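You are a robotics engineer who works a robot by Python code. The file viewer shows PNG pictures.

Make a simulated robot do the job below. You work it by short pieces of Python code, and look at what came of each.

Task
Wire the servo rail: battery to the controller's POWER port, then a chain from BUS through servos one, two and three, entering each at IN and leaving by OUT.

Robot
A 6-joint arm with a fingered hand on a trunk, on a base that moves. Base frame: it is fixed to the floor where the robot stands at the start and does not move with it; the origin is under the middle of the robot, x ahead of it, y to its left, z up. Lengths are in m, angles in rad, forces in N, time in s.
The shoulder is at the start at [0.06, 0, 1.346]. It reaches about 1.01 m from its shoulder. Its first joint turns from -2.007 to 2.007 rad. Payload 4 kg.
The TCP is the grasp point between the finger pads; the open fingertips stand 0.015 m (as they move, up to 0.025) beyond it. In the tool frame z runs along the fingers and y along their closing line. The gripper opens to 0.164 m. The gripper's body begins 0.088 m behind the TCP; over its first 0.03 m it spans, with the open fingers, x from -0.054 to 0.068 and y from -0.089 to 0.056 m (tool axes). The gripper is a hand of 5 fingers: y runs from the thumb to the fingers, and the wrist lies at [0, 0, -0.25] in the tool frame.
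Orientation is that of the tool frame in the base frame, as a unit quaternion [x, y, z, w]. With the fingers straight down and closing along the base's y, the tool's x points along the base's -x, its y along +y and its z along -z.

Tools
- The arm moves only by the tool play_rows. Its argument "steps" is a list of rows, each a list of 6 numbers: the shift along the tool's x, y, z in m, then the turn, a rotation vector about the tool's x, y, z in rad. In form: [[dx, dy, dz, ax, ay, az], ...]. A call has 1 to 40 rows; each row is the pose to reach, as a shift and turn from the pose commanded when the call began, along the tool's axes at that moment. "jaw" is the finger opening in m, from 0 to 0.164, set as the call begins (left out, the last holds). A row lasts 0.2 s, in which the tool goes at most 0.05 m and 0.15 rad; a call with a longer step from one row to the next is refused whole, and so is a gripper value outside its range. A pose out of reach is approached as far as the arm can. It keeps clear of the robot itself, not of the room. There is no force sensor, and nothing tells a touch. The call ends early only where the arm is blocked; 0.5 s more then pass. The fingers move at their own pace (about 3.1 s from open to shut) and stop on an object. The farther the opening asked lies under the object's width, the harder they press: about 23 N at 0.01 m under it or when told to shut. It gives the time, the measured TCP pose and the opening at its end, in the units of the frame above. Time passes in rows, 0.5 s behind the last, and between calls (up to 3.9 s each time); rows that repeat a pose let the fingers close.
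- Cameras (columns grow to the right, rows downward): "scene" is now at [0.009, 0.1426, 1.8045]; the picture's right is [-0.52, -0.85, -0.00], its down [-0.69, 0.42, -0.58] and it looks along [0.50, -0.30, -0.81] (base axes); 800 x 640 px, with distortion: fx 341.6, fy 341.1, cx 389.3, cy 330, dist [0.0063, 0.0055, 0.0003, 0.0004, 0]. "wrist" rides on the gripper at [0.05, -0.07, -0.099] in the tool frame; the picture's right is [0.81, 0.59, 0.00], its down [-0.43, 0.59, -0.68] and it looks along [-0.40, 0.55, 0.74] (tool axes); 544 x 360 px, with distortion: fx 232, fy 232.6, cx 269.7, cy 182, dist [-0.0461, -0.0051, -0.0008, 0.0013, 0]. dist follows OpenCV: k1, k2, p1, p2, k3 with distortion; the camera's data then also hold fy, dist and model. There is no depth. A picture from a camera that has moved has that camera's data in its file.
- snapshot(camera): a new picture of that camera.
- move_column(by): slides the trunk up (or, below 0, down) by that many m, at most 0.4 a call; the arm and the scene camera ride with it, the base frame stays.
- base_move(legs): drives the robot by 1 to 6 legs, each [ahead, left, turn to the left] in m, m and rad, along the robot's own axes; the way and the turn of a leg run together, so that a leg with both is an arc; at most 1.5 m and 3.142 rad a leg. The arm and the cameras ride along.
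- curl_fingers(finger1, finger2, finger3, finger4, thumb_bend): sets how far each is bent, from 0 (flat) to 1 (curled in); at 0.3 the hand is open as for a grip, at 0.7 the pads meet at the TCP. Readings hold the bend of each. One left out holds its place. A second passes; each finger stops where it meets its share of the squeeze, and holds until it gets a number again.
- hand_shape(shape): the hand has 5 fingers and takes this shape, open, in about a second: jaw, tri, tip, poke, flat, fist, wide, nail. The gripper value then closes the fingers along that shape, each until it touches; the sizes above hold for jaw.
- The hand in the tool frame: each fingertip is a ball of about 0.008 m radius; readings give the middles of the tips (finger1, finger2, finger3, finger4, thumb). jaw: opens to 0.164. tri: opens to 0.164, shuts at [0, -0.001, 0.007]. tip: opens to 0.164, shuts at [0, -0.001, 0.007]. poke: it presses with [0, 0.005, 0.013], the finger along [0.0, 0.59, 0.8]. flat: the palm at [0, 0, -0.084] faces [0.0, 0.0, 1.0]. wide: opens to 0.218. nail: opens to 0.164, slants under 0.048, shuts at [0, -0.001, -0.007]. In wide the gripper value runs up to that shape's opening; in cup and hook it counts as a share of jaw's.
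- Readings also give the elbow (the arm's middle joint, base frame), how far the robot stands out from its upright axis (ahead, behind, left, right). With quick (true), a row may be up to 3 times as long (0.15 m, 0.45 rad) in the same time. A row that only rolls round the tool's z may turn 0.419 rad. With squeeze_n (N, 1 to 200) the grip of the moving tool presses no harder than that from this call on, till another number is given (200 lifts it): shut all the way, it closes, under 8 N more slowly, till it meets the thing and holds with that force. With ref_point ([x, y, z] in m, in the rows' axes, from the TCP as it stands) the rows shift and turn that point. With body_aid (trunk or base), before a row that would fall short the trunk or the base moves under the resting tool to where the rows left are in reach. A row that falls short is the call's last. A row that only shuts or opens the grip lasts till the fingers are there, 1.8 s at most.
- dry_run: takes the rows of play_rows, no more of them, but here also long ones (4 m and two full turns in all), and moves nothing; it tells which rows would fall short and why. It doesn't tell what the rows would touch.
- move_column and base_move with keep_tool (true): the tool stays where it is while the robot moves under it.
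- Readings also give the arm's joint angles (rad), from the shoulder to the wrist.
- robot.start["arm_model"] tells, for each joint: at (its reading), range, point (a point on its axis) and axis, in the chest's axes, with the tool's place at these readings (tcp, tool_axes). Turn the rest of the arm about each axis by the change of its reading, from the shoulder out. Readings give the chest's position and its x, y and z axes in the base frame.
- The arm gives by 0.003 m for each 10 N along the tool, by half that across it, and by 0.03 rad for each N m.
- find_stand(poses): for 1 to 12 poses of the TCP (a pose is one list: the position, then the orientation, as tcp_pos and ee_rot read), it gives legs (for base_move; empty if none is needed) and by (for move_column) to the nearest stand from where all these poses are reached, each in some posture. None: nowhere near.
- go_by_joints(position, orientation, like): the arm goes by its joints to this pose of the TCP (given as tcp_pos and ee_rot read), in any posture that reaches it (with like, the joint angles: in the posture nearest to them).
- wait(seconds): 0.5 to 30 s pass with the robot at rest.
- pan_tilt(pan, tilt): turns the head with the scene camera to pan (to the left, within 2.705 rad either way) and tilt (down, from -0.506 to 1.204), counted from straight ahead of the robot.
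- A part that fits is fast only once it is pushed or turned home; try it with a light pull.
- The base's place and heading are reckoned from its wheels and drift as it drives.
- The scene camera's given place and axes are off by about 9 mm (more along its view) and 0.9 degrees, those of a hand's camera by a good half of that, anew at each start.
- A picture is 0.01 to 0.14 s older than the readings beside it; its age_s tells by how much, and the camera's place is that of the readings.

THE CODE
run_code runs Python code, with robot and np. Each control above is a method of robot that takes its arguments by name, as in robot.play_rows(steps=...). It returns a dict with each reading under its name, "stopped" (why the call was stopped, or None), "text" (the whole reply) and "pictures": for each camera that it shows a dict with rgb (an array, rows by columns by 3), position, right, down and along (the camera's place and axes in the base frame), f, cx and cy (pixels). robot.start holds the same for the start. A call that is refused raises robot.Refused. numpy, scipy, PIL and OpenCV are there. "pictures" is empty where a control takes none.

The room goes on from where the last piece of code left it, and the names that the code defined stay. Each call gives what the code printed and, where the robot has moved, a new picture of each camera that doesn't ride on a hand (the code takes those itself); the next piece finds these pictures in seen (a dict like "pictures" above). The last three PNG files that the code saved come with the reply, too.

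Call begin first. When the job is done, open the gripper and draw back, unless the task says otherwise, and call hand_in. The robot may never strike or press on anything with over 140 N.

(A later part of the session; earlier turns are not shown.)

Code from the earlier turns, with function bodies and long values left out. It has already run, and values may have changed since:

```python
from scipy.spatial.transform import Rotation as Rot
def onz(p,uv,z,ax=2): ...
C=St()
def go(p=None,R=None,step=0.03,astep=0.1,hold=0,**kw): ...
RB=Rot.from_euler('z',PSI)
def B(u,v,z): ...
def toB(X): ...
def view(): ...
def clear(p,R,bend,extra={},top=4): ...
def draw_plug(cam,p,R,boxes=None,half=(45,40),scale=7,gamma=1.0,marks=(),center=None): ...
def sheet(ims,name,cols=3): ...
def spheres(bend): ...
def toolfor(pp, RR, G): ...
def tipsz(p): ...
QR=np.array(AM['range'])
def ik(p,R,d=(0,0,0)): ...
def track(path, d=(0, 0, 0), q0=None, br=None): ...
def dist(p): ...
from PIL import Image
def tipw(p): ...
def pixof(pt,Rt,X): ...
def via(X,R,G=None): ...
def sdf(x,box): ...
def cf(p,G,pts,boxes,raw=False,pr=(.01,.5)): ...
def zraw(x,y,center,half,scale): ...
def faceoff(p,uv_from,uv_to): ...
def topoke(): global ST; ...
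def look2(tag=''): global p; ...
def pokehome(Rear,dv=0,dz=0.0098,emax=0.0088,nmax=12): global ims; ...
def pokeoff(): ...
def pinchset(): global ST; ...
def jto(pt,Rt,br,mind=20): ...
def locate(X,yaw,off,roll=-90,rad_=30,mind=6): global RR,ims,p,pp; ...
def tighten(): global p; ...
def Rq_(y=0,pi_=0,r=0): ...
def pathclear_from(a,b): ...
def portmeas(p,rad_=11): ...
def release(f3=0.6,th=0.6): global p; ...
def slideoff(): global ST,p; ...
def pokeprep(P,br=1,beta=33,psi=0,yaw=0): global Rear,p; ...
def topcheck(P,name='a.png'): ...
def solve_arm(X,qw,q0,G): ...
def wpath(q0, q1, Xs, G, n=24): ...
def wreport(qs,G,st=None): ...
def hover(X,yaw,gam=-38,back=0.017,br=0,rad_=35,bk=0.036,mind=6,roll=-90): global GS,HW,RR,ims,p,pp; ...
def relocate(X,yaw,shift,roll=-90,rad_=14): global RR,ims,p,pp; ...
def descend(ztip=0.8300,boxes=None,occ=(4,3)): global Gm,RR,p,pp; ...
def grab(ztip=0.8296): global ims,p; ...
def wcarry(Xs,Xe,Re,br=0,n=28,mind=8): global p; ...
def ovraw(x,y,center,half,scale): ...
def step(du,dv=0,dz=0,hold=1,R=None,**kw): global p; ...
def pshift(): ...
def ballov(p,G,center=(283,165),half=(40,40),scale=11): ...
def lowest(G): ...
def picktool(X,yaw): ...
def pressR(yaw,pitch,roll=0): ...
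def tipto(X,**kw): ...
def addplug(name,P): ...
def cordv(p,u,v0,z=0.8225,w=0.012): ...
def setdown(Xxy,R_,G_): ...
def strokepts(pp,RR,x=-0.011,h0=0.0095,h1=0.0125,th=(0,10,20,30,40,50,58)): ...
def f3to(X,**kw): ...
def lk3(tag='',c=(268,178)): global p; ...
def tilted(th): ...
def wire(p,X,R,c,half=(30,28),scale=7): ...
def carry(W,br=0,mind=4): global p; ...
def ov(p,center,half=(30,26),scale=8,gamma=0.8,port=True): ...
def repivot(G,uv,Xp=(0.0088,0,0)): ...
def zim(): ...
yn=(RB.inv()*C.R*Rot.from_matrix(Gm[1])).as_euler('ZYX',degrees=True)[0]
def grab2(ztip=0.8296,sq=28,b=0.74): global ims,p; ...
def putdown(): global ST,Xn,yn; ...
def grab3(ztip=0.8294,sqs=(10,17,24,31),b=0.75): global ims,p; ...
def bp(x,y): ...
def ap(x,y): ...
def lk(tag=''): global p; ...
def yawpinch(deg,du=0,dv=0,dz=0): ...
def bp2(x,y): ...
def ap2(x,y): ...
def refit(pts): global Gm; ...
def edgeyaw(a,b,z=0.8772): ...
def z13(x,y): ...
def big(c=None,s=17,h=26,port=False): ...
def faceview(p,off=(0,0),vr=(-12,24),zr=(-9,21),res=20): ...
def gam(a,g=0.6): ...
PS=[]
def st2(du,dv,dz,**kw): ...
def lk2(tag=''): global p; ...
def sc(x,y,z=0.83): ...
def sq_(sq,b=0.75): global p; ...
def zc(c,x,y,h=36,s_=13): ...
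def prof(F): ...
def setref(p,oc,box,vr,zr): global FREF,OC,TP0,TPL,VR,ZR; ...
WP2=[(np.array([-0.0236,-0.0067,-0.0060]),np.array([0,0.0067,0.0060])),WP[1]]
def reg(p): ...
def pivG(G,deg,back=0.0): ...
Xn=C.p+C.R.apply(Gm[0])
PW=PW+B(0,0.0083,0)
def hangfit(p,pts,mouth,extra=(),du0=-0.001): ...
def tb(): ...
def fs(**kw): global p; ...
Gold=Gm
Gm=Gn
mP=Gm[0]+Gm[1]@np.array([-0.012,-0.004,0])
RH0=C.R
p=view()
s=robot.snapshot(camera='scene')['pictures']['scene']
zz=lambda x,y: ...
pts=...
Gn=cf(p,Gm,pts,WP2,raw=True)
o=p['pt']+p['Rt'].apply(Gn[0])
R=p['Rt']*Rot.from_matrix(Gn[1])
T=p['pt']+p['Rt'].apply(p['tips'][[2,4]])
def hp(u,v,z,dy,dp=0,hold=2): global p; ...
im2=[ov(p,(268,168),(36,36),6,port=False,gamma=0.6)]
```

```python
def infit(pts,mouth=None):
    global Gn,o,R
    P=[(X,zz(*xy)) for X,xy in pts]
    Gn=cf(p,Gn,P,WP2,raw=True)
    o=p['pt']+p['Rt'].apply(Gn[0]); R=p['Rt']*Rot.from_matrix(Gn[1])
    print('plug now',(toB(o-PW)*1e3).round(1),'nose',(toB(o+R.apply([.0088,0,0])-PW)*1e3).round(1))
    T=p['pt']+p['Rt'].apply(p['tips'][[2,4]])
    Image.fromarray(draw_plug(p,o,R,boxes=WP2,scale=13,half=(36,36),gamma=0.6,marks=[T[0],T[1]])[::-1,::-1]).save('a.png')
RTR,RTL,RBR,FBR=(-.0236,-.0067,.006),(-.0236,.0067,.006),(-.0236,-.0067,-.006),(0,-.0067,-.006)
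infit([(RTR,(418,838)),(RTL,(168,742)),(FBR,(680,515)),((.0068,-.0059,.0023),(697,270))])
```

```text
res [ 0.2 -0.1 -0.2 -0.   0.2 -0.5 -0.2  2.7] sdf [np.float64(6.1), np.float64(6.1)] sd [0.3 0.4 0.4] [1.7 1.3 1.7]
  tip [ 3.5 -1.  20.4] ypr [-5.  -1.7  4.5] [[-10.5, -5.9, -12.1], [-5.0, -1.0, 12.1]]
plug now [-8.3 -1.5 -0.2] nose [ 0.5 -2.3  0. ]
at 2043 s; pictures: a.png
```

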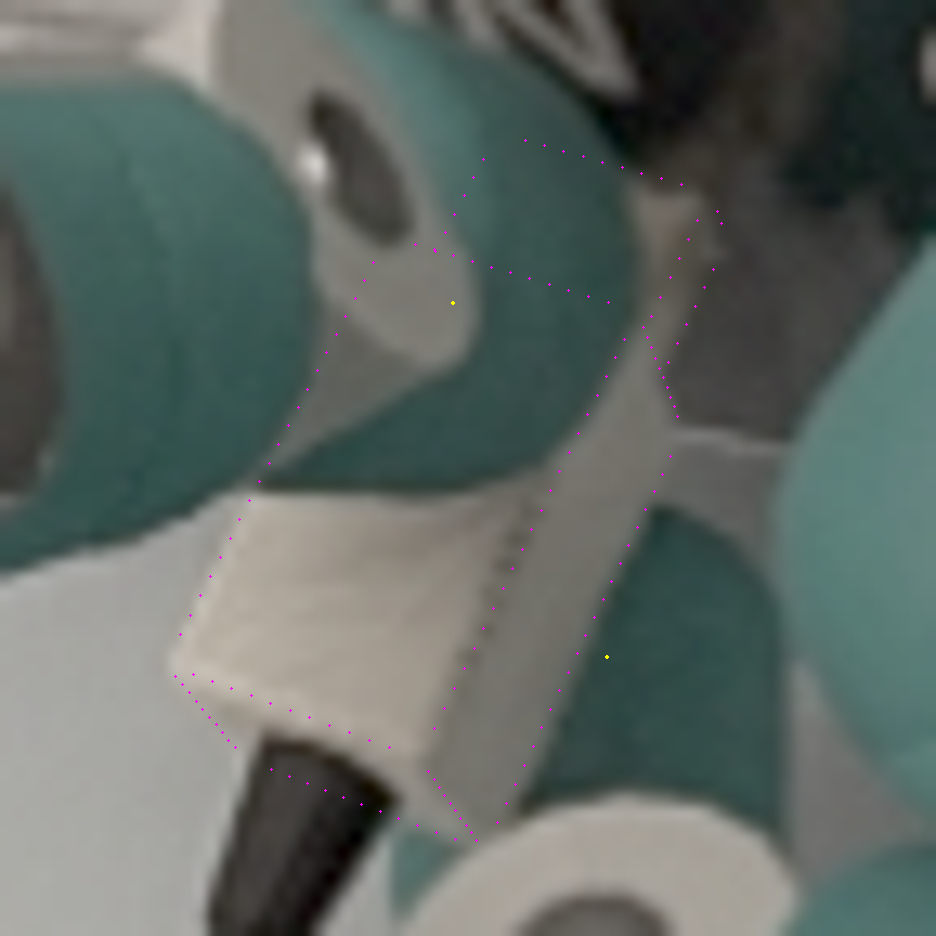

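```python
im2=[ov(p,(268,168),(36,36),6,port=False,gamma=0.6)]
hp(-15.6,-4.0,-3.0,-6); hp(-14.5,-4.2,-3.0,-6)
sheet(im2,'a.png',3); Image.fromarray(ov(p,(268,168),(36,36),13,port=False,gamma=0.6)).save('b.png')
```

```text
(-15.6, -4.0, -3.0, -6) act [-16.5  -3.9  -1.1] tips [[-16.7, -5.2, -12.8], [-14.6, -4.5, 12.0]] [0.75, 0.75, 0.66, 1.0, 0.68]
(-14.5, -4.2, -3.0, -6) act [-16.   -3.5  -0.5] tips [[-15.9, -4.8, -12.4], [-13.7, -4.1, 12.4]] [0.75, 0.75, 0.66, 1.0, 0.68]
at 2044 s; pictures: scene, a.png, b.png
```

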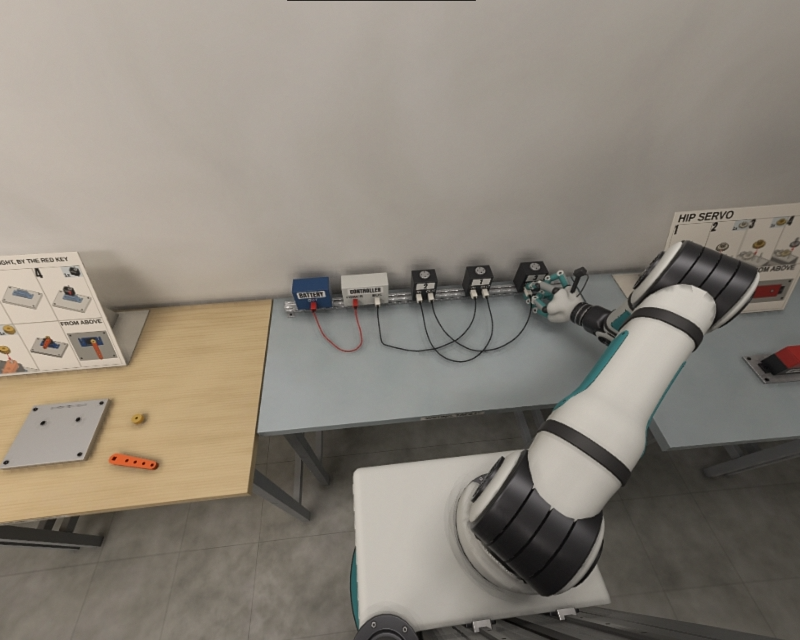

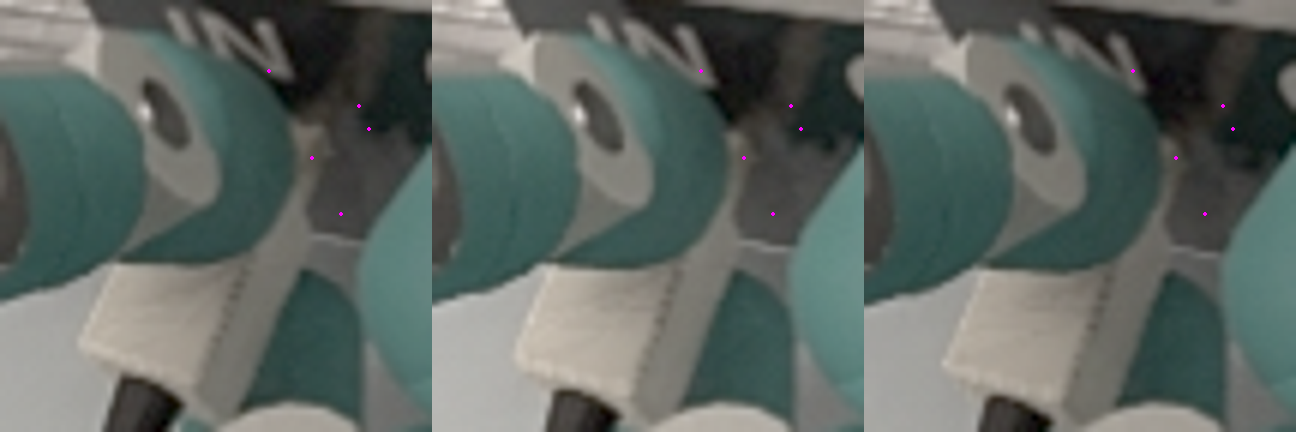

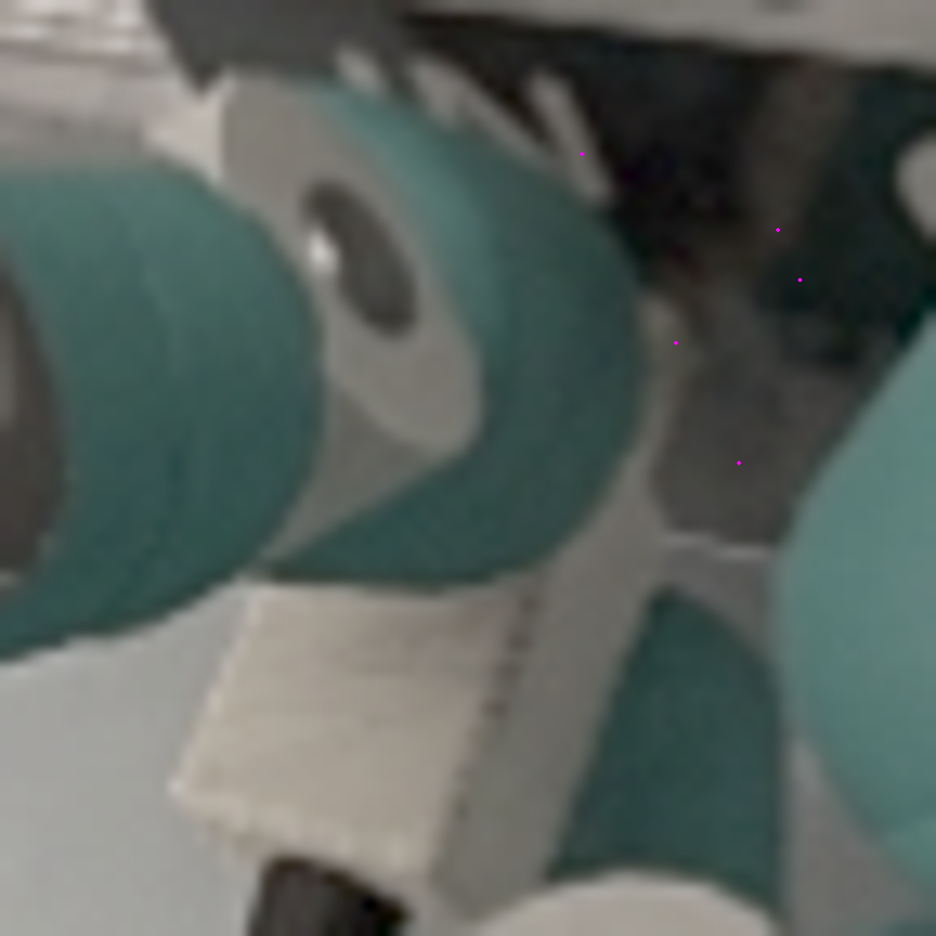

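```python
import linecache
ks=sorted([k for k in linecache.cache if k.startswith('code') and k[4:].isdigit()],key=lambda k:int(k[4:]))
print(ks[-1],len(ks),toB(Xn),yn)
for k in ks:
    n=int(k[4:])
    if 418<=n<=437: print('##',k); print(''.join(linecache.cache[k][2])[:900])
```

```text
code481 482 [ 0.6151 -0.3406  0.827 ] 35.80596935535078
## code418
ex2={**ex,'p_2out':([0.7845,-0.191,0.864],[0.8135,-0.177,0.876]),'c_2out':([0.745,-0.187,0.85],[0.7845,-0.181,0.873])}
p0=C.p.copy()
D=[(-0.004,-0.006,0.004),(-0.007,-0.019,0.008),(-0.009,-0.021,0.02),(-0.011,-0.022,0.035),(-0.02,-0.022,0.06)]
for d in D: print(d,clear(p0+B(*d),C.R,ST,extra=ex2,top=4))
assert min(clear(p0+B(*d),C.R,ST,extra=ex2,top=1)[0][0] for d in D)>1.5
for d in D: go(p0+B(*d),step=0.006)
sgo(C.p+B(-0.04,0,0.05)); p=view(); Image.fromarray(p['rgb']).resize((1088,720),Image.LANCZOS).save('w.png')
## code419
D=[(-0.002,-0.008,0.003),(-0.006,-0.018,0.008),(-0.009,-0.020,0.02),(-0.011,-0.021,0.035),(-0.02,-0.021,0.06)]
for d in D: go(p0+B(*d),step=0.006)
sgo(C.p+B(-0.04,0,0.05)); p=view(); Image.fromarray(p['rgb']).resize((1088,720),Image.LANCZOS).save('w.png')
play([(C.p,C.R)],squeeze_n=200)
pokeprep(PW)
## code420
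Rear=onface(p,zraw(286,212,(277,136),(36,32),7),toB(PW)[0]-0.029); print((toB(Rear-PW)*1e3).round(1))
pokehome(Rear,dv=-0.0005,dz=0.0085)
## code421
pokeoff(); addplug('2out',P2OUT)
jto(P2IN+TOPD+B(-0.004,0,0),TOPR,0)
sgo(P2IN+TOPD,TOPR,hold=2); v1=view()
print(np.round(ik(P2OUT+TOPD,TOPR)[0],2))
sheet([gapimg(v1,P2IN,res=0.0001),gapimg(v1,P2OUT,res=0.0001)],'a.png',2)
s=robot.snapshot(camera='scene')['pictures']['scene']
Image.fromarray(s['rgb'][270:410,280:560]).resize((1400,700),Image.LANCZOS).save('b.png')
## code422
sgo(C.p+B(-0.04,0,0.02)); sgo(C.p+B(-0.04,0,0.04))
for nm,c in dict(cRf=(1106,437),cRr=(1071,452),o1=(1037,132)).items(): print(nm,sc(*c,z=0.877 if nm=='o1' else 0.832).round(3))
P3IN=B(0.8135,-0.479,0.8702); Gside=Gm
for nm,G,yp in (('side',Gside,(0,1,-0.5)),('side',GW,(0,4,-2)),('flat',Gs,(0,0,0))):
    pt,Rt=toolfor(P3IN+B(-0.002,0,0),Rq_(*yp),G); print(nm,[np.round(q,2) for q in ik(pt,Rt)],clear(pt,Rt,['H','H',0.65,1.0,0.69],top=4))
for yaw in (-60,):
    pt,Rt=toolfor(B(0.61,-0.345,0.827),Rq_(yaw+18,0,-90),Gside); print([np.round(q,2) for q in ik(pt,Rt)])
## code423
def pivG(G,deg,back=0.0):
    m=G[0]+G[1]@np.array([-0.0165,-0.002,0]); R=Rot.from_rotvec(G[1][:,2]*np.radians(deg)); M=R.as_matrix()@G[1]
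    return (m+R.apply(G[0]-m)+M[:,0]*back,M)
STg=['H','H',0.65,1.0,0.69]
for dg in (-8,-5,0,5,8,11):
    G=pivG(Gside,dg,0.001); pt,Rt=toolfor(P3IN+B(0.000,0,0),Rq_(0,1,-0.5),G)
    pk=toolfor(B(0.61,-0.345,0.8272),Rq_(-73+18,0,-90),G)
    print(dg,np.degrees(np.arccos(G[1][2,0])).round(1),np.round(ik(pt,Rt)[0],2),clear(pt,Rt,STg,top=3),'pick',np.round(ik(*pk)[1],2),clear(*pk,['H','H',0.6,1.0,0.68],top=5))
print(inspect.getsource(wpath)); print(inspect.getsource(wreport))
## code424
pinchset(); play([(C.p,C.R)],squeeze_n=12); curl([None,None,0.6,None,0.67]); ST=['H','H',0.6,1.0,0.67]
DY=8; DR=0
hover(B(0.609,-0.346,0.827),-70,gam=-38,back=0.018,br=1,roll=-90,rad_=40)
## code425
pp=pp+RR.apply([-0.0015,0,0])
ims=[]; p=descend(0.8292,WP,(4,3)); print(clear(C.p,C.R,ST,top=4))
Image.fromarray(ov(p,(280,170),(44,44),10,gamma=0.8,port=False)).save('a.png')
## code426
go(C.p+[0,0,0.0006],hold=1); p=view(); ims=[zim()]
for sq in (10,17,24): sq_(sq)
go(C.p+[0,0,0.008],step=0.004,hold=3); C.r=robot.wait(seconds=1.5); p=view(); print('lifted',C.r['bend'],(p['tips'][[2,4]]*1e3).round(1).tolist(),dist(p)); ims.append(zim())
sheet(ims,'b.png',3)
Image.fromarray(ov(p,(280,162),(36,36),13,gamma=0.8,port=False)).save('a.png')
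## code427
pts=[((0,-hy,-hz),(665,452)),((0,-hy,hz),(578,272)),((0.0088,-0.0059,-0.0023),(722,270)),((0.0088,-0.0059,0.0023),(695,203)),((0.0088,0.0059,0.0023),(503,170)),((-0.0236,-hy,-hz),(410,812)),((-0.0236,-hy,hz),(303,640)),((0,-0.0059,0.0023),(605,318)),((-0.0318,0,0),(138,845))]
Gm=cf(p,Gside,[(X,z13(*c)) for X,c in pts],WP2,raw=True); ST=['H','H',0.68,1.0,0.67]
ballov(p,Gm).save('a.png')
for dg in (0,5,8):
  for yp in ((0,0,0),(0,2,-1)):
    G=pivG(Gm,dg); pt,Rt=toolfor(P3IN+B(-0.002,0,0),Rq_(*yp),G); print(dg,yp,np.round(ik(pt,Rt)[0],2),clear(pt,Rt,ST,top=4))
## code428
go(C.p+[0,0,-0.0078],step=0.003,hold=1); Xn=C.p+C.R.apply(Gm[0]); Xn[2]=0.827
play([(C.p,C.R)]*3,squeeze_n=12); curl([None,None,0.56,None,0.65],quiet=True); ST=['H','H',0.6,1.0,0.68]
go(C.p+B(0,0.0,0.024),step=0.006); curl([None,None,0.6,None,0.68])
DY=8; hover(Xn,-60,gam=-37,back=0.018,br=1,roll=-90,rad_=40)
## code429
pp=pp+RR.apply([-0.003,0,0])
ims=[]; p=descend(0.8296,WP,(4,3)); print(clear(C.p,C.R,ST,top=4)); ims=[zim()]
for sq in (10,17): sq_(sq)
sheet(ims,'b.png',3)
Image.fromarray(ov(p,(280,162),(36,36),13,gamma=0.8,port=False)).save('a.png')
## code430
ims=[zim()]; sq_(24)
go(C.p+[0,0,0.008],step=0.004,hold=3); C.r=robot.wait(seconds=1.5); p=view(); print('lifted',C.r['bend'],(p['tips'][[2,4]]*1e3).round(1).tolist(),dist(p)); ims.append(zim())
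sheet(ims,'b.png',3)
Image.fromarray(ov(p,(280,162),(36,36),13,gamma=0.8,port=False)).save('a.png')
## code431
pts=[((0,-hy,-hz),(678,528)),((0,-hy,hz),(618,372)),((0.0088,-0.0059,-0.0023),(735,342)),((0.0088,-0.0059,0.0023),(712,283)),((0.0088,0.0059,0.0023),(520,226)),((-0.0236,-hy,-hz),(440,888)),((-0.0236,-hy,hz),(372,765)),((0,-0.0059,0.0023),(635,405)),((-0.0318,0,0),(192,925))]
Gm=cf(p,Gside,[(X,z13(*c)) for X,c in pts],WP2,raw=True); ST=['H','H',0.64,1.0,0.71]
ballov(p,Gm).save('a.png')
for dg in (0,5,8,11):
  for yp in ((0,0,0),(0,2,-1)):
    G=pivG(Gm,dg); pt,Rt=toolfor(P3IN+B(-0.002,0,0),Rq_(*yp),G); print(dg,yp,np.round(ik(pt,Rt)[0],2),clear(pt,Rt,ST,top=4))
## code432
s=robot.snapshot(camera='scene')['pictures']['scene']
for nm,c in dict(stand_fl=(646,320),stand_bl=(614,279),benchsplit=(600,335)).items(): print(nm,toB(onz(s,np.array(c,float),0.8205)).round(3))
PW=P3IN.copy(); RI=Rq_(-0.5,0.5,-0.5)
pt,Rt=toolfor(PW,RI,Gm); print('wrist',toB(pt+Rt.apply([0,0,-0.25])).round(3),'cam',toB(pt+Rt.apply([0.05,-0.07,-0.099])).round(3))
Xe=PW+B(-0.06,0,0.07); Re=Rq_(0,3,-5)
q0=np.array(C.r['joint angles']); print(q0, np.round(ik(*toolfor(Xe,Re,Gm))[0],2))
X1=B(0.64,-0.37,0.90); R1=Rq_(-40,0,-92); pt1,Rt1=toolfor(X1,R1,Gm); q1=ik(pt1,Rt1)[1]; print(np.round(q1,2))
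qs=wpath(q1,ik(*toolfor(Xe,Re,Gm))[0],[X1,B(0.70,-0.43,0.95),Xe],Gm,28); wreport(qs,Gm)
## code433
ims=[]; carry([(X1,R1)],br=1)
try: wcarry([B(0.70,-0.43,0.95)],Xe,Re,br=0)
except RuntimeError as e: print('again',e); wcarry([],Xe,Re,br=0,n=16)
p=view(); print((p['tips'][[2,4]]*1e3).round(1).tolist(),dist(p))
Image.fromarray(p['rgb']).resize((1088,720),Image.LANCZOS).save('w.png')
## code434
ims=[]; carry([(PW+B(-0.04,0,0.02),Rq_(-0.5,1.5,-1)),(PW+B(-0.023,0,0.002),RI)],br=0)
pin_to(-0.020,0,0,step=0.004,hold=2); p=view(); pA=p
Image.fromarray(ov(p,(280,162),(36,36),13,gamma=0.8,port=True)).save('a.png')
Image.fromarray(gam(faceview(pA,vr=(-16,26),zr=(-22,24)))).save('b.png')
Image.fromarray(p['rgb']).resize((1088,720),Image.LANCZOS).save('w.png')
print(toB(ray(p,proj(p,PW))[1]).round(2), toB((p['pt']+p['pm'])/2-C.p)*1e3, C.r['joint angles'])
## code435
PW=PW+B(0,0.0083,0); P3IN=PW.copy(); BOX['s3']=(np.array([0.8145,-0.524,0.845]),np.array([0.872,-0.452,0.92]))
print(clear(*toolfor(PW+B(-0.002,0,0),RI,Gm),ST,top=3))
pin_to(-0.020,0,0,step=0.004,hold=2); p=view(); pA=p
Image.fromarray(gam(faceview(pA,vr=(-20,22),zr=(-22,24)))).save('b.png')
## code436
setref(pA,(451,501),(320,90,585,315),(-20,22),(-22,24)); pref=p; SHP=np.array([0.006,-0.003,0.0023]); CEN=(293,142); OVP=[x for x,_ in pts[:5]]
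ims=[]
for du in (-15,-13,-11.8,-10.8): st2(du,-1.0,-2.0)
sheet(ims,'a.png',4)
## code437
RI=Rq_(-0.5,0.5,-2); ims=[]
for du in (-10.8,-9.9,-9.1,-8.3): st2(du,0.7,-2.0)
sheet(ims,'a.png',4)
at 2044 s; pictures: none, as the robot has not moved
```

```python
im2=[]
hp(-19,-3.8,-2.4,-6); hp(-23,-3.6,-2.0,-6); hp(-30,-3.6,-2.0,-6)
sheet(im2,'a.png',3); Image.fromarray(ov(p,(268,168),(36,36),13,port=False,gamma=0.7)).save('b.png'); print(p['tips']*1e3,dist(p))
```

```text
(-19, -3.8, -2.4, -6) act [-19.6  -3.   -1.7] tips [[-19.7, -4.9, -13.1], [-17.5, -4.2, 11.7]] [0.75, 0.75, 0.65, 1.0, 0.68]
(-23, -3.6, -2.0, -6) act [-22.2  -3.8  -0.2] tips [[-22.3, -6.2, -11.9], [-20.1, -5.6, 12.9]] [0.75, 0.75, 0.65, 1.0, 0.68]
(-30, -3.6, -2.0, -6) act [-31.   -3.3  -0.3] tips [[-31.3, -5.2, -12.7], [-29.1, -4.5, 12.1]] [0.75, 0.75, 0.65, 1.0, 0.68]
[[ 26.7  -9.2 -31.6]
 [ 15.8  21.4 -32. ]
 [ -7.7  14.3   7.8]
 [ 20.3   6.3 -47. ]
 [  0.4  -8.6   2.3]] 24.905220336307007
at 2047 s; pictures: scene, a.png, b.png
```

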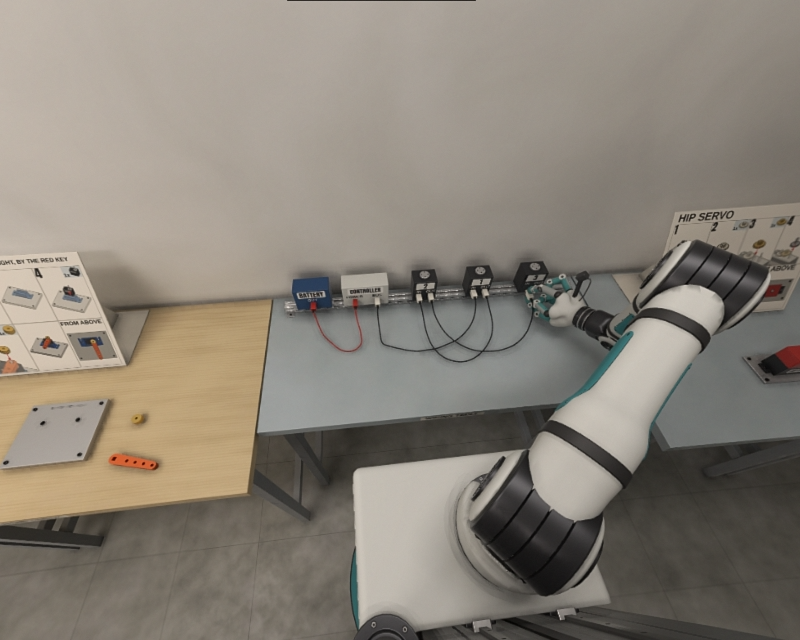

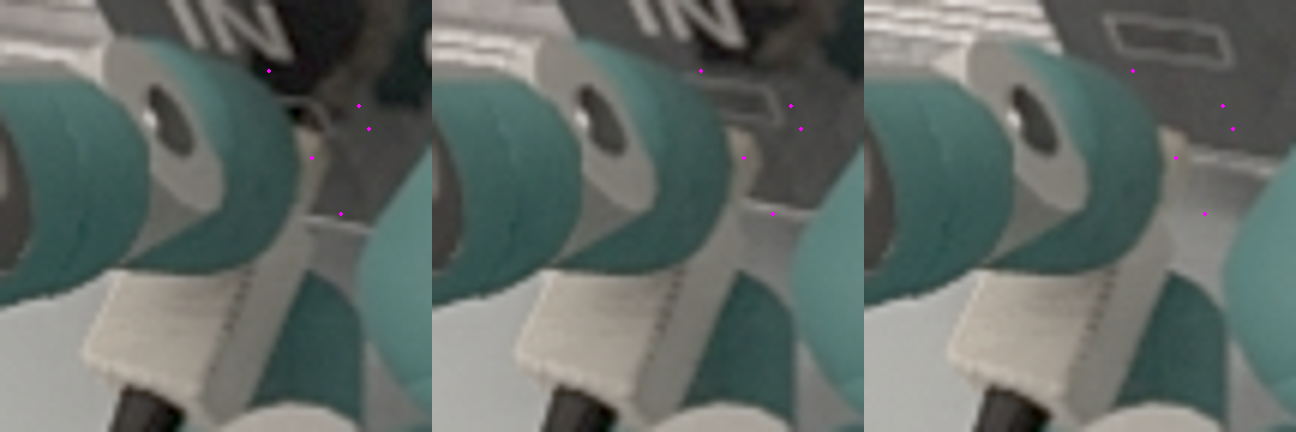

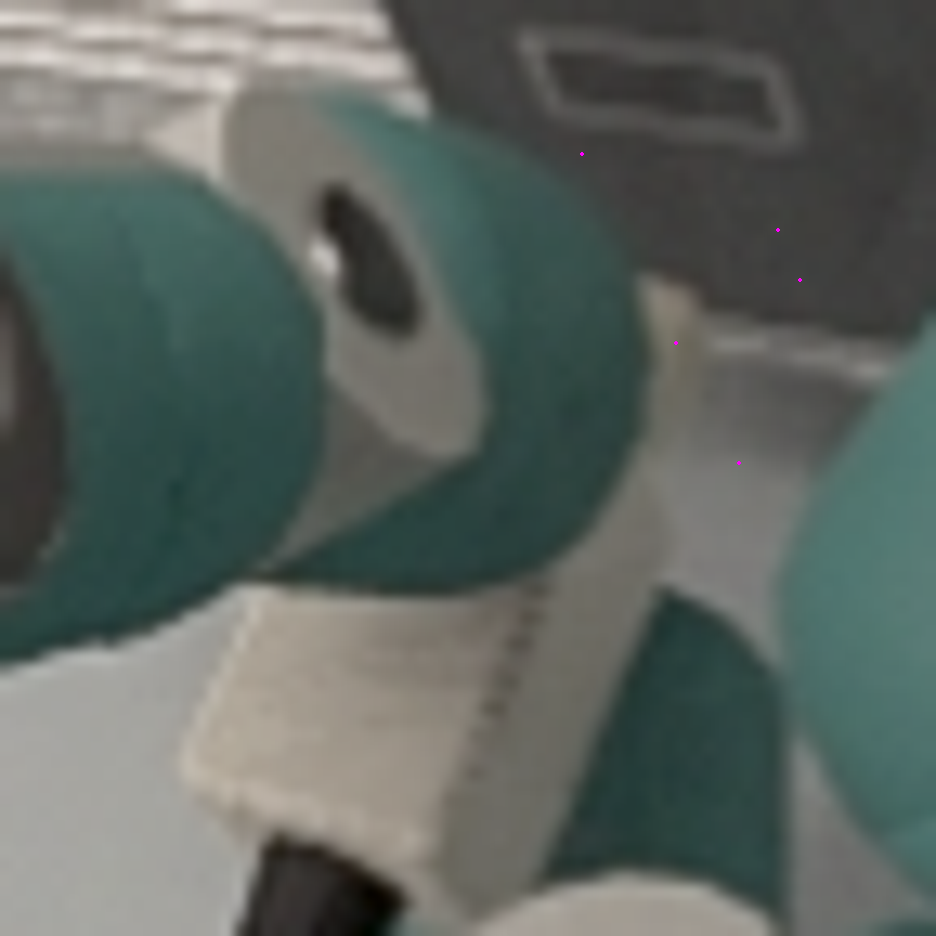

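```python
infit([(RTR,(432,856)),(RTL,(180,772)),(FBR,(672,540)),((.0088,-.0059,.0023),(690,290)),((.0088,-.0059,-.0023),(708,335))])
Gm=Gn; ST=['H','H',0.655,1.0,0.69]
print('relative yaw to the pick grip',(Rot.from_matrix(Gold[1]).inv()*Rot.from_matrix(Gm[1])).as_euler('ZYX',degrees=True))
Xa=PW+B(-0.06,0.005,0.05); Ra=Rq_(0,3,-5)
pa=toolfor(Xa,Ra,Gm); print(np.round(ik(*pa)[0],2),clear(*pa,ST),track([(C.p,C.R),pa],br=0))
for X1,y1 in ((B(0.64,-0.37,0.89),-35),(B(0.66,-0.39,0.89),-30)):
    R1=Rq_(y1,0,-92); pt1,Rt1=toolfor(X1,R1,Gm); q1=ik(pt1,Rt1)[1]; print(np.round(q1,2),np.round(ik(pt1,Rt1)[0],2))
    qs=wpath(ik(*pa)[0],q1,[Xa,B(0.70,-0.43,0.93),X1],Gm,28); wreport(qs,Gm)
    pd=toolfor(X1*[1,1,0]+[0,0,0.8275],Rq_(y1,0,-90),Gm); print('down',np.round(ik(*pd)[1],2),clear(*pd,ST))
print(QR)
```

```text
res [ 0.2 -0.1 -0.8  0.2  0.1 -0.8  0.2 -0.  -0.   0.4] sdf [np.float64(6.3), np.float64(6.4)] sd [0.2 0.3 0.4] [1.3 1.  1.5]
  tip [ 1.9 -0.6 20. ] ypr [-1.4  0.1  4. ] [[-8.0, -5.0, -12.3], [-5.8, -2.5, 12.4]]
plug now [-23.3  -1.3  -0.1] nose [-14.5  -1.5  -0.1]
relative yaw to the pick grip [ 9.0939 -3.3314  7.1085]
[0.89 0.87 0.   1.76 1.55 1.08 0.12] [(55.5, 'thumb_bend.2', 's3'), (63.5, 'finger3.2', 's3'), (68.5, 'finger1.1', 's3'), (68.6, 'finger3.0', 'bench')] start [0.86 1.1  0.   1.55 1.63 1.19 0.19] end [0.89 0.87 0.   1.76 1.55 1.08 0.12] margins [1.07 1.18 0.8  1.23 0.23 2.82] min|q6| 1.08
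[ 0.01  0.72  0.    2.4   1.01 -1.13  0.96] [ 0.01  0.72  0.    2.4  -2.13  1.13 -2.18]
margins [1.09 0.71 0.16 1.33 0.28 2.04] clear (56.7, 'finger4.0', 'bench')
[[-1.0, 7.0, -7.0], [-8.0, 18.0, -18.0], [-18.0, 25.0, -32.0], [-28.0, 25.0, -47.0], [-36.0, 22.0, -62.0], [-40.0, 15.0, -74.0], [-39.0, 7.0, -85.0]]
down [ 0.02  0.92  0.    2.31  0.94 -1.18  1.09] [(-5.2, 'finger4.0', 'bench'), (-2.7, 'thumb_bend.1', 'bench'), (2.3, 'finger3.2', 'bench'), (3.8, 'palm', 'bench')]
[ 0.11  0.72  0.    2.39  0.82 -1.12  0.95] [ 0.11  0.72  0.    2.39 -2.32  1.12 -2.19]
margins [1.09 0.72 0.18 1.34 0.29 2.05] clear (56.7, 'finger4.0', 'bench')
[[-1.0, 7.0, -7.0], [-7.0, 18.0, -19.0], [-16.0, 25.0, -34.0], [-25.0, 25.0, -50.0], [-32.0, 22.0, -65.0], [-35.0, 15.0, -77.0], [-33.0, 7.0, -87.0]]
down [ 0.12  0.92  0.    2.3   0.76 -1.18  1.07] [(-5.2, 'finger4.0', 'bench'), (-2.7, 'thumb_bend.1', 'bench'), (2.3, 'finger3.2', 'bench'), (3.8, 'palm', 'bench')]
[[-1.9548  1.9548]
 [-0.3142  2.7053]
 [ 0.      0.    ]
 [ 0.0349  2.5656]
 [-2.8623  2.8623]
 [-1.4137  1.4137]
 [-3.002   3.002 ]]
at 2047 s; pictures: a.png
```

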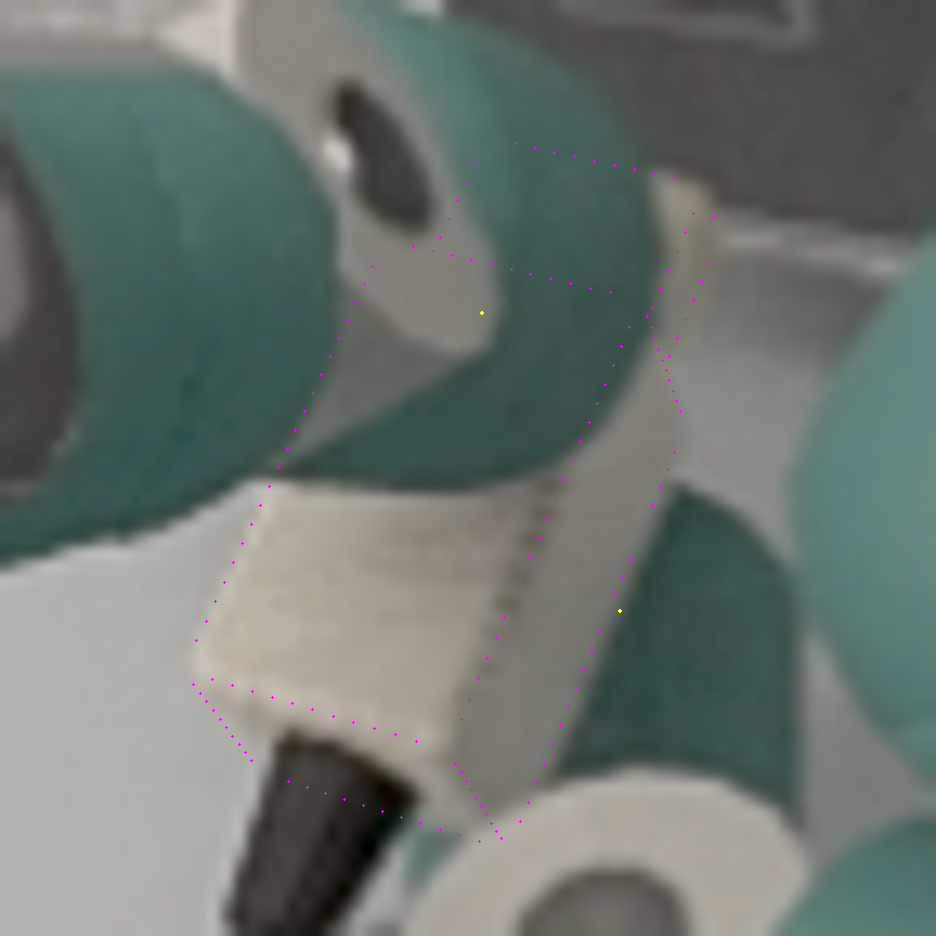

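```python
Rrel=Rot.from_matrix(Gold[1]).inv()*Rot.from_matrix(Gm[1])
c8=np.array([[(lo,hi)[i][0],(lo,hi)[j][1],(lo,hi)[k][2]] for lo,hi in WP2 for i in (0,1) for j in (0,1) for k in (0,1)])
for yaw,pi_,ro in ((-50,9,-90),(-50,7,-90),(-50,9,-86),(-50,11,-88)):
    Rd=Rq_(yaw,pi_,ro); Xd,(ptd,Rtd)=setdown(B(0.63,-0.38,0),Rd,Gm)
    print((yaw,pi_,ro),toB(Xd).round(4),np.round(ik(ptd,Rtd)[1],2),clear(ptd,Rtd,ST,top=4))
print((RB.inv()*Rq_(-50,0,-90)*Rrel).as_euler('ZYX',degrees=True))
X1=B(0.645,-0.39,0.89); R1=Rq_(-40,9,-90); q1=ik(*toolfor(X1,R1,Gm))[1]; print(q1.round(2))
qs=wpath(ik(*pa)[0],q1,[Xa,B(0.70,-0.43,0.925),X1],Gm,28); wreport(qs,Gm)
```

```text
(-50, 9, -90) [ 0.63   -0.38    0.8277] [ 0.02  0.83  0.    2.21  1.34 -0.96  0.83] [(-0.9, 'thumb_bend.2', 'bench'), (4.0, 'finger3.2', 'bench'), (4.1, 'finger4.0', 'bench'), (20.4, 'palm', 'bench')]
(-50, 7, -90) [ 0.63   -0.38    0.8274] [ 0.01  0.85  0.    2.21  1.33 -1.    0.87] [(-1.3, 'thumb_bend.2', 'bench'), (1.8, 'finger4.0', 'bench'), (3.4, 'finger3.2', 'bench'), (16.6, 'palm', 'bench')]
(-50, 9, -86) [ 0.63   -0.38    0.8278] [ 0.03  0.81  0.    2.23  1.29 -0.93  0.91] [(0.0, 'thumb_bend.2', 'bench'), (3.3, 'finger3.2', 'bench'), (5.4, 'finger4.0', 'bench'), (23.9, 'palm', 'bench')]
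(-50, 11, -88) [ 0.63  -0.38   0.828] [ 0.04  0.8   0.    2.22  1.34 -0.91  0.82] [(-0.1, 'thumb_bend.2', 'bench'), (4.2, 'finger3.2', 'bench'), (7.0, 'finger4.0', 'bench'), (26.0, 'palm', 'bench')]
[-46.6263   9.0784 -82.3585]
[ 0.08  0.62  0.    2.34  1.15 -0.9   0.75]
margins [1.08 0.72 0.22 1.33 0.4  2.25] clear (58.6, 'thumb_bend.2', 's3')
[[-1.0, 6.0, -7.0], [-7.0, 17.0, -17.0], [-15.0, 23.0, -29.0], [-24.0, 26.0, -43.0], [-32.0, 25.0, -57.0], [-38.0, 21.0, -70.0], [-41.0, 15.0, -82.0]]
at 2047 s; pictures: none, as the robot has not moved
```

```python
ims=[]; carry([(PW+B(-0.04,0.002,0.015),Rq_(-1,1,1)),(Xa,Ra)],br=0)
print(dist(p))
if dist(p)>22:
    try: wcarry([B(0.70,-0.43,0.925)],X1,R1,br=1)
    except RuntimeError as e: print('again',e); wcarry([],X1,R1,br=1,n=16)
p=view(); print((p['tips'][[2,4]]*1e3).round(1).tolist(),dist(p))
Image.fromarray(p['rgb']).resize((1088,720),Image.LANCZOS).save('w.png')
```

```text
start [0.86 1.1  0.   1.55 1.63 1.19 0.19] end [0.89 0.87 0.   1.76 1.55 1.08 0.12] margins [1.07 1.18 0.8  1.23 0.23 2.82] min|q6| 1.08
[(10.6, 'finger3.0', 'bench'), (29.2, 'finger3.0', 'bench')]
Traceback (most recent call last):
  File "code486", line 1, in <module>
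    ims=[]; carry([(PW+B(-0.04,0.002,0.015),Rq_(-1,1,1)),(Xa,Ra)],br=0)
            ~~~~~^^^^^^^^^^^^^^^^^^^^^^^^^^^^^^^^^^^^^^^^^^^^^^^^^^^^^^
  File "code287", line 6, in carry
    sgo(pt,Rt,step=0.012,astep=0.06,mind=mind,hold=1); p=view(); ims.append(np.array(Image.fromarray(zz(p,center=(283,165),half=(40,40),scale=4,gamma=0.8)).rotate(180))); print('carry',p['tips'][[2,4]].tolist())
                                                                                                     ~~^^^^^^^^^^^^^^^^^^^^^^^^^^^^^^^^^^^^^^^^^^^^^^^^^^^
TypeError: <lambda>() got an unexpected keyword argument 'center'
at 2048 s; pictures: scene
```

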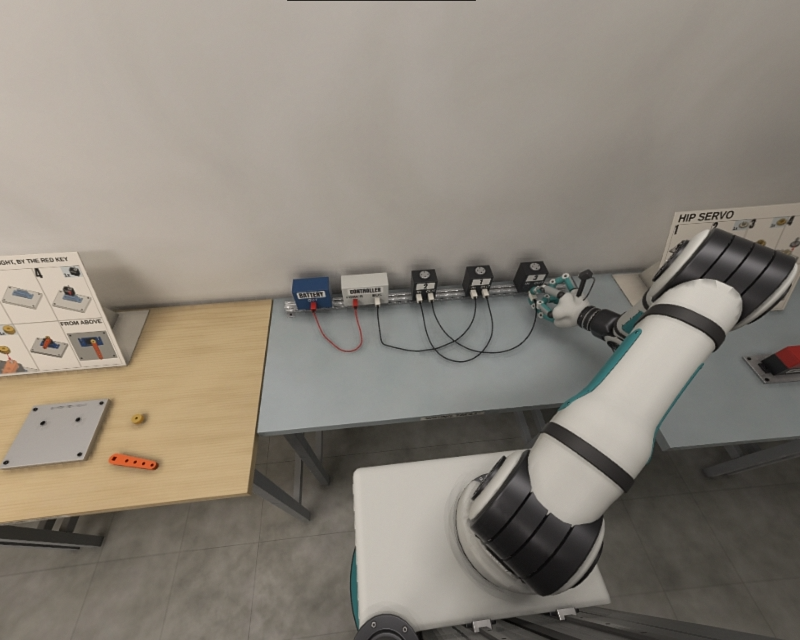

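```python
import ast
def restore(name):
    for k in sorted([k for k in linecache.cache if k.startswith('code') and k[4:].isdigit()],key=lambda k:-int(k[4:])):
        src=''.join(linecache.cache[k][2])
        if 'def %s('%name in src:
            for nd in ast.parse(src).body:
                if isinstance(nd,ast.FunctionDef) and nd.name==name:
                    exec(ast.get_source_segment(src,nd),globals()); return k
print(restore('zz'))
p=view(); print(dist(p))
ims=[]; carry([(Xa,Ra)],br=0)
print(dist(p))
if dist(p)>22:
    try: wcarry([B(0.70,-0.43,0.925)],X1,R1,br=1)
    except RuntimeError as e: print('again',e); wcarry([],X1,R1,br=1,n=16)
p=view(); print((p['tips'][[2,4]]*1e3).round(1).tolist(),dist(p))
Image.fromarray(p['rgb']).resize((1088,720),Image.LANCZOS).save('w.png')
```

```text
code89
24.905220336307007
start [0.88 1.02 0.   1.64 1.61 1.15 0.15] end [0.88 0.87 0.   1.76 1.55 1.08 0.12] margins [1.07 1.18 0.8  1.26 0.26 2.85] min|q6| 1.08
[(29.2, 'finger3.0', 'bench')]
carry [[-0.0077, 0.0143, 0.0078], [0.0004, -0.0086, 0.0023]]
24.905220336307007
margins [1.09 0.73 0.22 1.32 0.41 2.25] clear (58.7, 'thumb_bend.2', 's3')
[[-1.0, 6.0, -7.0], [-7.0, 17.0, -17.0], [-15.0, 23.0, -29.0], [-24.0, 26.0, -43.0], [-33.0, 25.0, -57.0], [-38.0, 21.0, -70.0], [-41.0, 15.0, -82.0]]
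[0.086, 0.614, 0.0, 2.347, 1.15, -0.895, 0.74] [ 0.09  0.63  0.    2.34  1.15 -0.9   0.75]
[[-7.7, 14.3, 7.8], [0.4, -8.6, 2.3]] 24.905220336307007
at 2056 s; pictures: scene, w.png
```

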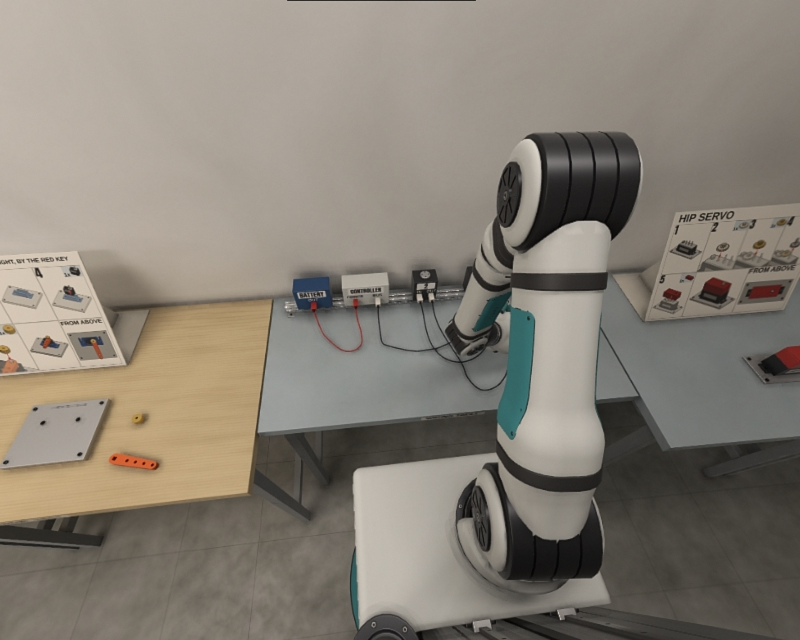

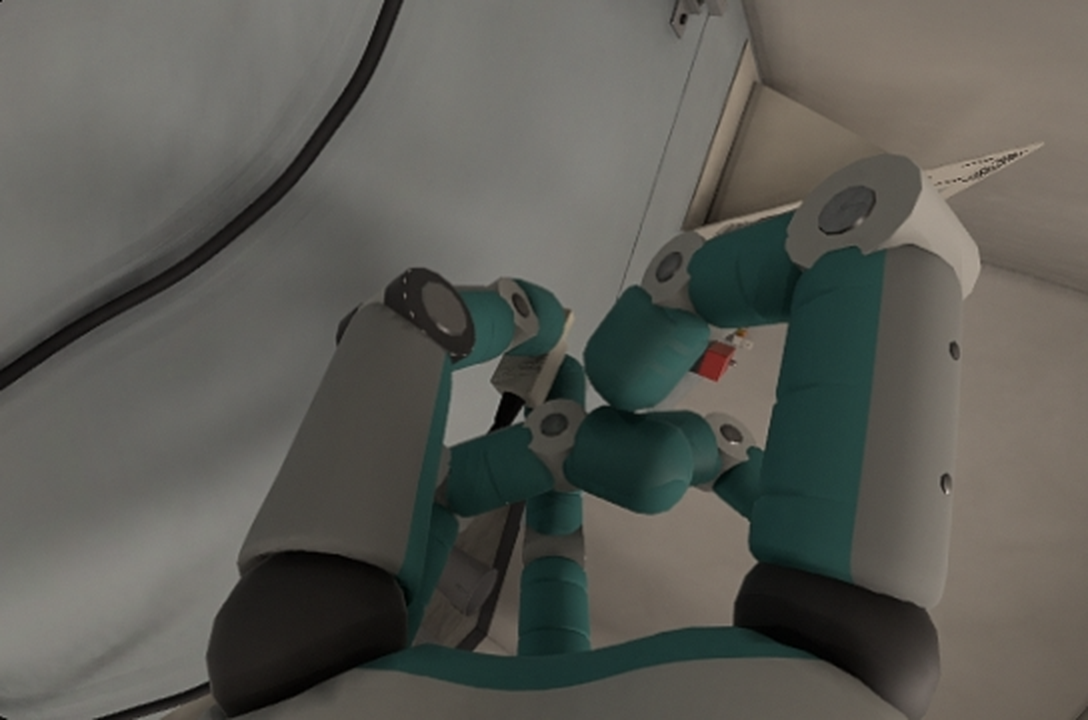

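```python
for c in ((0,380),(130,300),(250,215),(330,125),(390,5),(110,716),(205,690)):
    print(c,toB(onz(p,np.array(c,float)/2,0.8225)).round(3))
print('cam',toB(p['position']).round(3),'tips',[toB(t).round(3).tolist() for t in p['pt']+p['Rt'].apply(p['tips'][[2,4]])])
Rd=Rq_(-50,10,-84); Xd,(ptd,Rtd)=setdown(B(0.63,-0.38,0),Rd,Gm)
print('cam at set-down',toB(ptd+Rtd.apply([0.05,-0.07,-0.099])).round(3),'wrist',toB(ptd+Rtd.apply([0,0,-0.25])).round(3))
s=robot.snapshot(camera='scene')['pictures']['scene']
Image.fromarray(s['rgb'][280:420,360:560]).resize((1400,980),Image.LANCZOS).save('b.png')
for c in ((470,380),(483,390),(500,382)): print(c,toB(onz(s,np.array(c,float),0.8225)).round(3))
```

```text
(0, 380) [ 0.621 -0.281  0.822]
(130, 300) [ 0.637 -0.307  0.822]
(250, 215) [ 0.659 -0.335  0.822]
(330, 125) [ 0.687 -0.357  0.822]
(390, 5) [ 0.724 -0.372  0.822]
(110, 716) [ 0.493 -0.288  0.822]
(205, 690) [ 0.473 -0.32   0.822]
cam [ 0.684 -0.262  0.954] tips [[0.631, -0.395, 0.898], [0.648, -0.377, 0.895]]
cam at set-down [ 0.686 -0.274  0.903] wrist [ 0.565 -0.182  0.987]
(470, 380) [ 0.558 -0.237  0.822]
(483, 390) [ 0.526 -0.263  0.822]
(500, 382) [ 0.545 -0.313  0.822]
at 2056 s; pictures: b.png
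```

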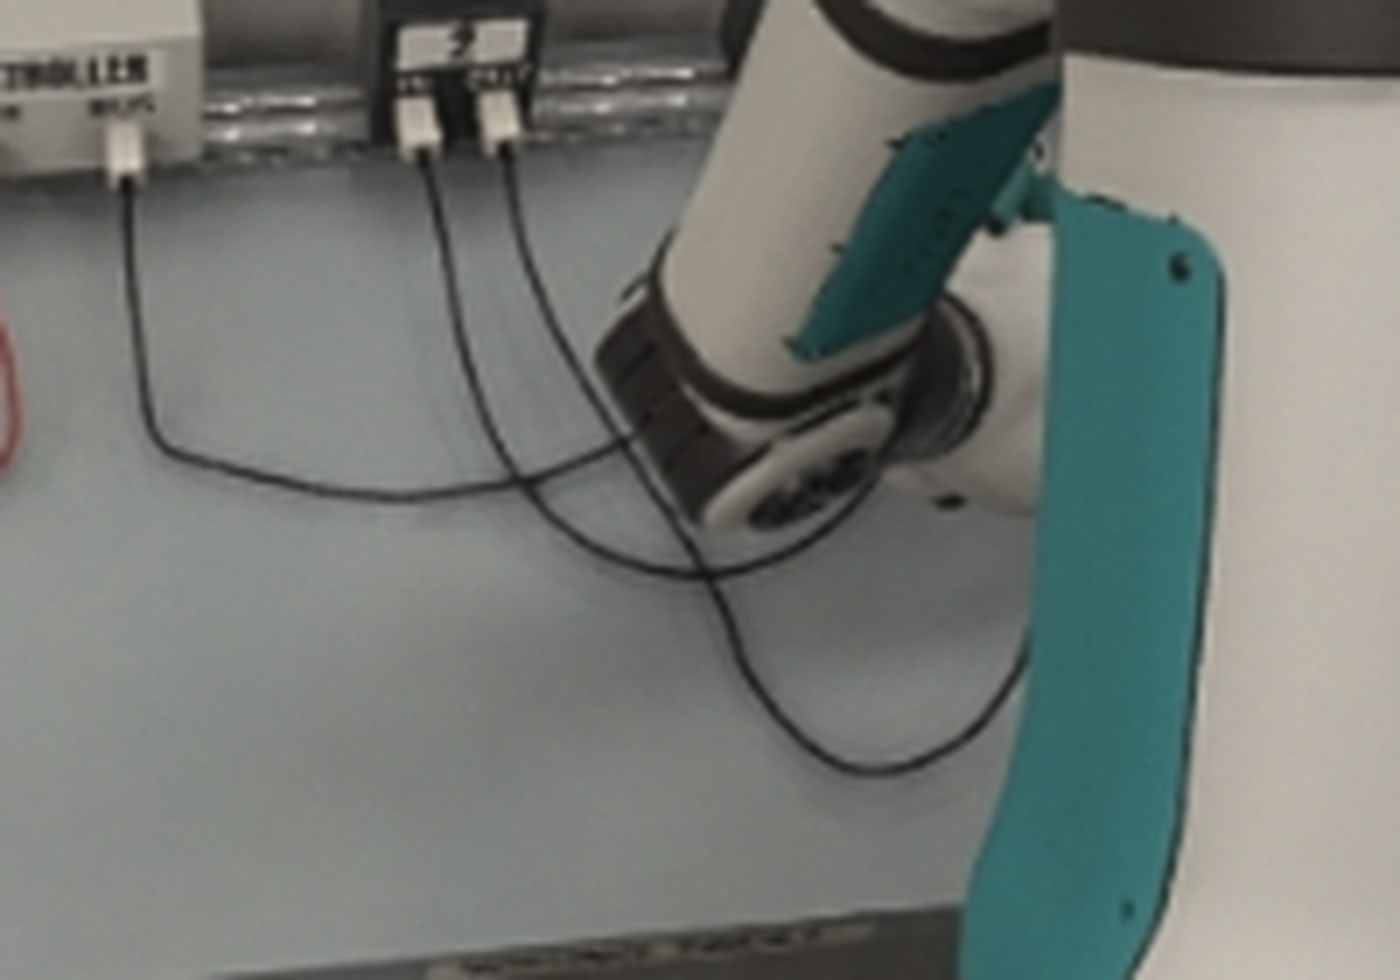

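```python
cb=np.array([[0.621,-0.281],[0.637,-0.307],[0.659,-0.335],[0.687,-0.357],[0.724,-0.372]]); cbp=np.array([B(*(cb[i]+(cb[i+1]-cb[i])*t),0.824) for i in range(4) for t in np.linspace(0,1,10)])
def cordclear(pt,Rt,st):
    P,Rr,N=spheres(st); X=pt+Rt.apply(P); d=np.linalg.norm(X[:,None]-cbp[None],axis=2).min(1)-Rr-0.002; i=d.argmin(); return round(d[i]*1e3,1),N[i]
for xy,yw in (((0.63,-0.38),-50),((0.625,-0.41),-50),((0.63,-0.42),-45)):
    Rd=Rq_(yw,10,-84); Xd,(ptd,Rtd)=setdown(B(*xy,0),Rd,Gm); print(xy,cordclear(ptd,Rtd,ST),np.round(ik(ptd,Rtd)[1],2),clear(ptd,Rtd,ST,top=3))
Rd=Rq_(-50,10,-84); Xd,(ptd,Rtd)=setdown(B(0.625,-0.41,0),Rd,Gm)
ims=[]; carry([(Xd+[0,0,0.035],Rd),(Xd+[0,0,0.009],Rd)],br=1)
vs=[]
for dz in (0.008,0.006): go(ptd+[0,0,dz],Rtd,hold=1); vs.append(view())
p=vs[-1]; print('err',[(toB((v['pt']+v['pm'])/2-v['pc'])*1e3).round(1).tolist() for v in vs],tipsz(p),dist(p))
Image.fromarray(p['rgb']).resize((1088,720),Image.LANCZOS).save('w.png')
```

```text
(0.63, -0.38) (np.float64(5.2), 'thumb_bend.1') [ 0.05  0.8   0.    2.24  1.27 -0.89  0.93] [(0.7, 'thumb_bend.2', 'bench'), (3.2, 'finger3.2', 'bench'), (7.2, 'finger4.0', 'bench')]
(0.625, -0.41) (np.float64(15.9), 'thumb_bend.0') [ 0.14  0.79  0.    2.25  1.18 -0.89  0.94] [(0.7, 'thumb_bend.2', 'bench'), (3.2, 'finger3.2', 'bench'), (7.2, 'finger4.0', 'bench')]
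(0.63, -0.42) (np.float64(21.1), 'thumb_bend.0') [ 0.19  0.79  0.    2.28  1.02 -0.88  0.97] [(0.7, 'thumb_bend.2', 'bench'), (3.2, 'finger3.2', 'bench'), (7.2, 'finger4.0', 'bench')]
start [ 0.09  0.62  0.    2.34  1.15 -0.9   0.74] end [ 0.14  0.77  0.    2.26  1.19 -0.88  0.92] margins [1.82 0.93 0.22 1.63 0.52 2.08] min|q6| 0.86
[(35.7, 'thumb_bend.2', 'bench'), (9.7, 'thumb_bend.2', 'bench')]
carry [[-0.0077, 0.0143, 0.0078], [0.0004, -0.0086, 0.0023]]
carry [[-0.0077, 0.0143, 0.0078], [0.0004, -0.0086, 0.0023]]
err [[1.4, -0.4, 1.5], [1.3, -0.4, 0.4]] [0.8396 0.8394] 24.905220336307007
at 2059 s; pictures: scene, w.png
```

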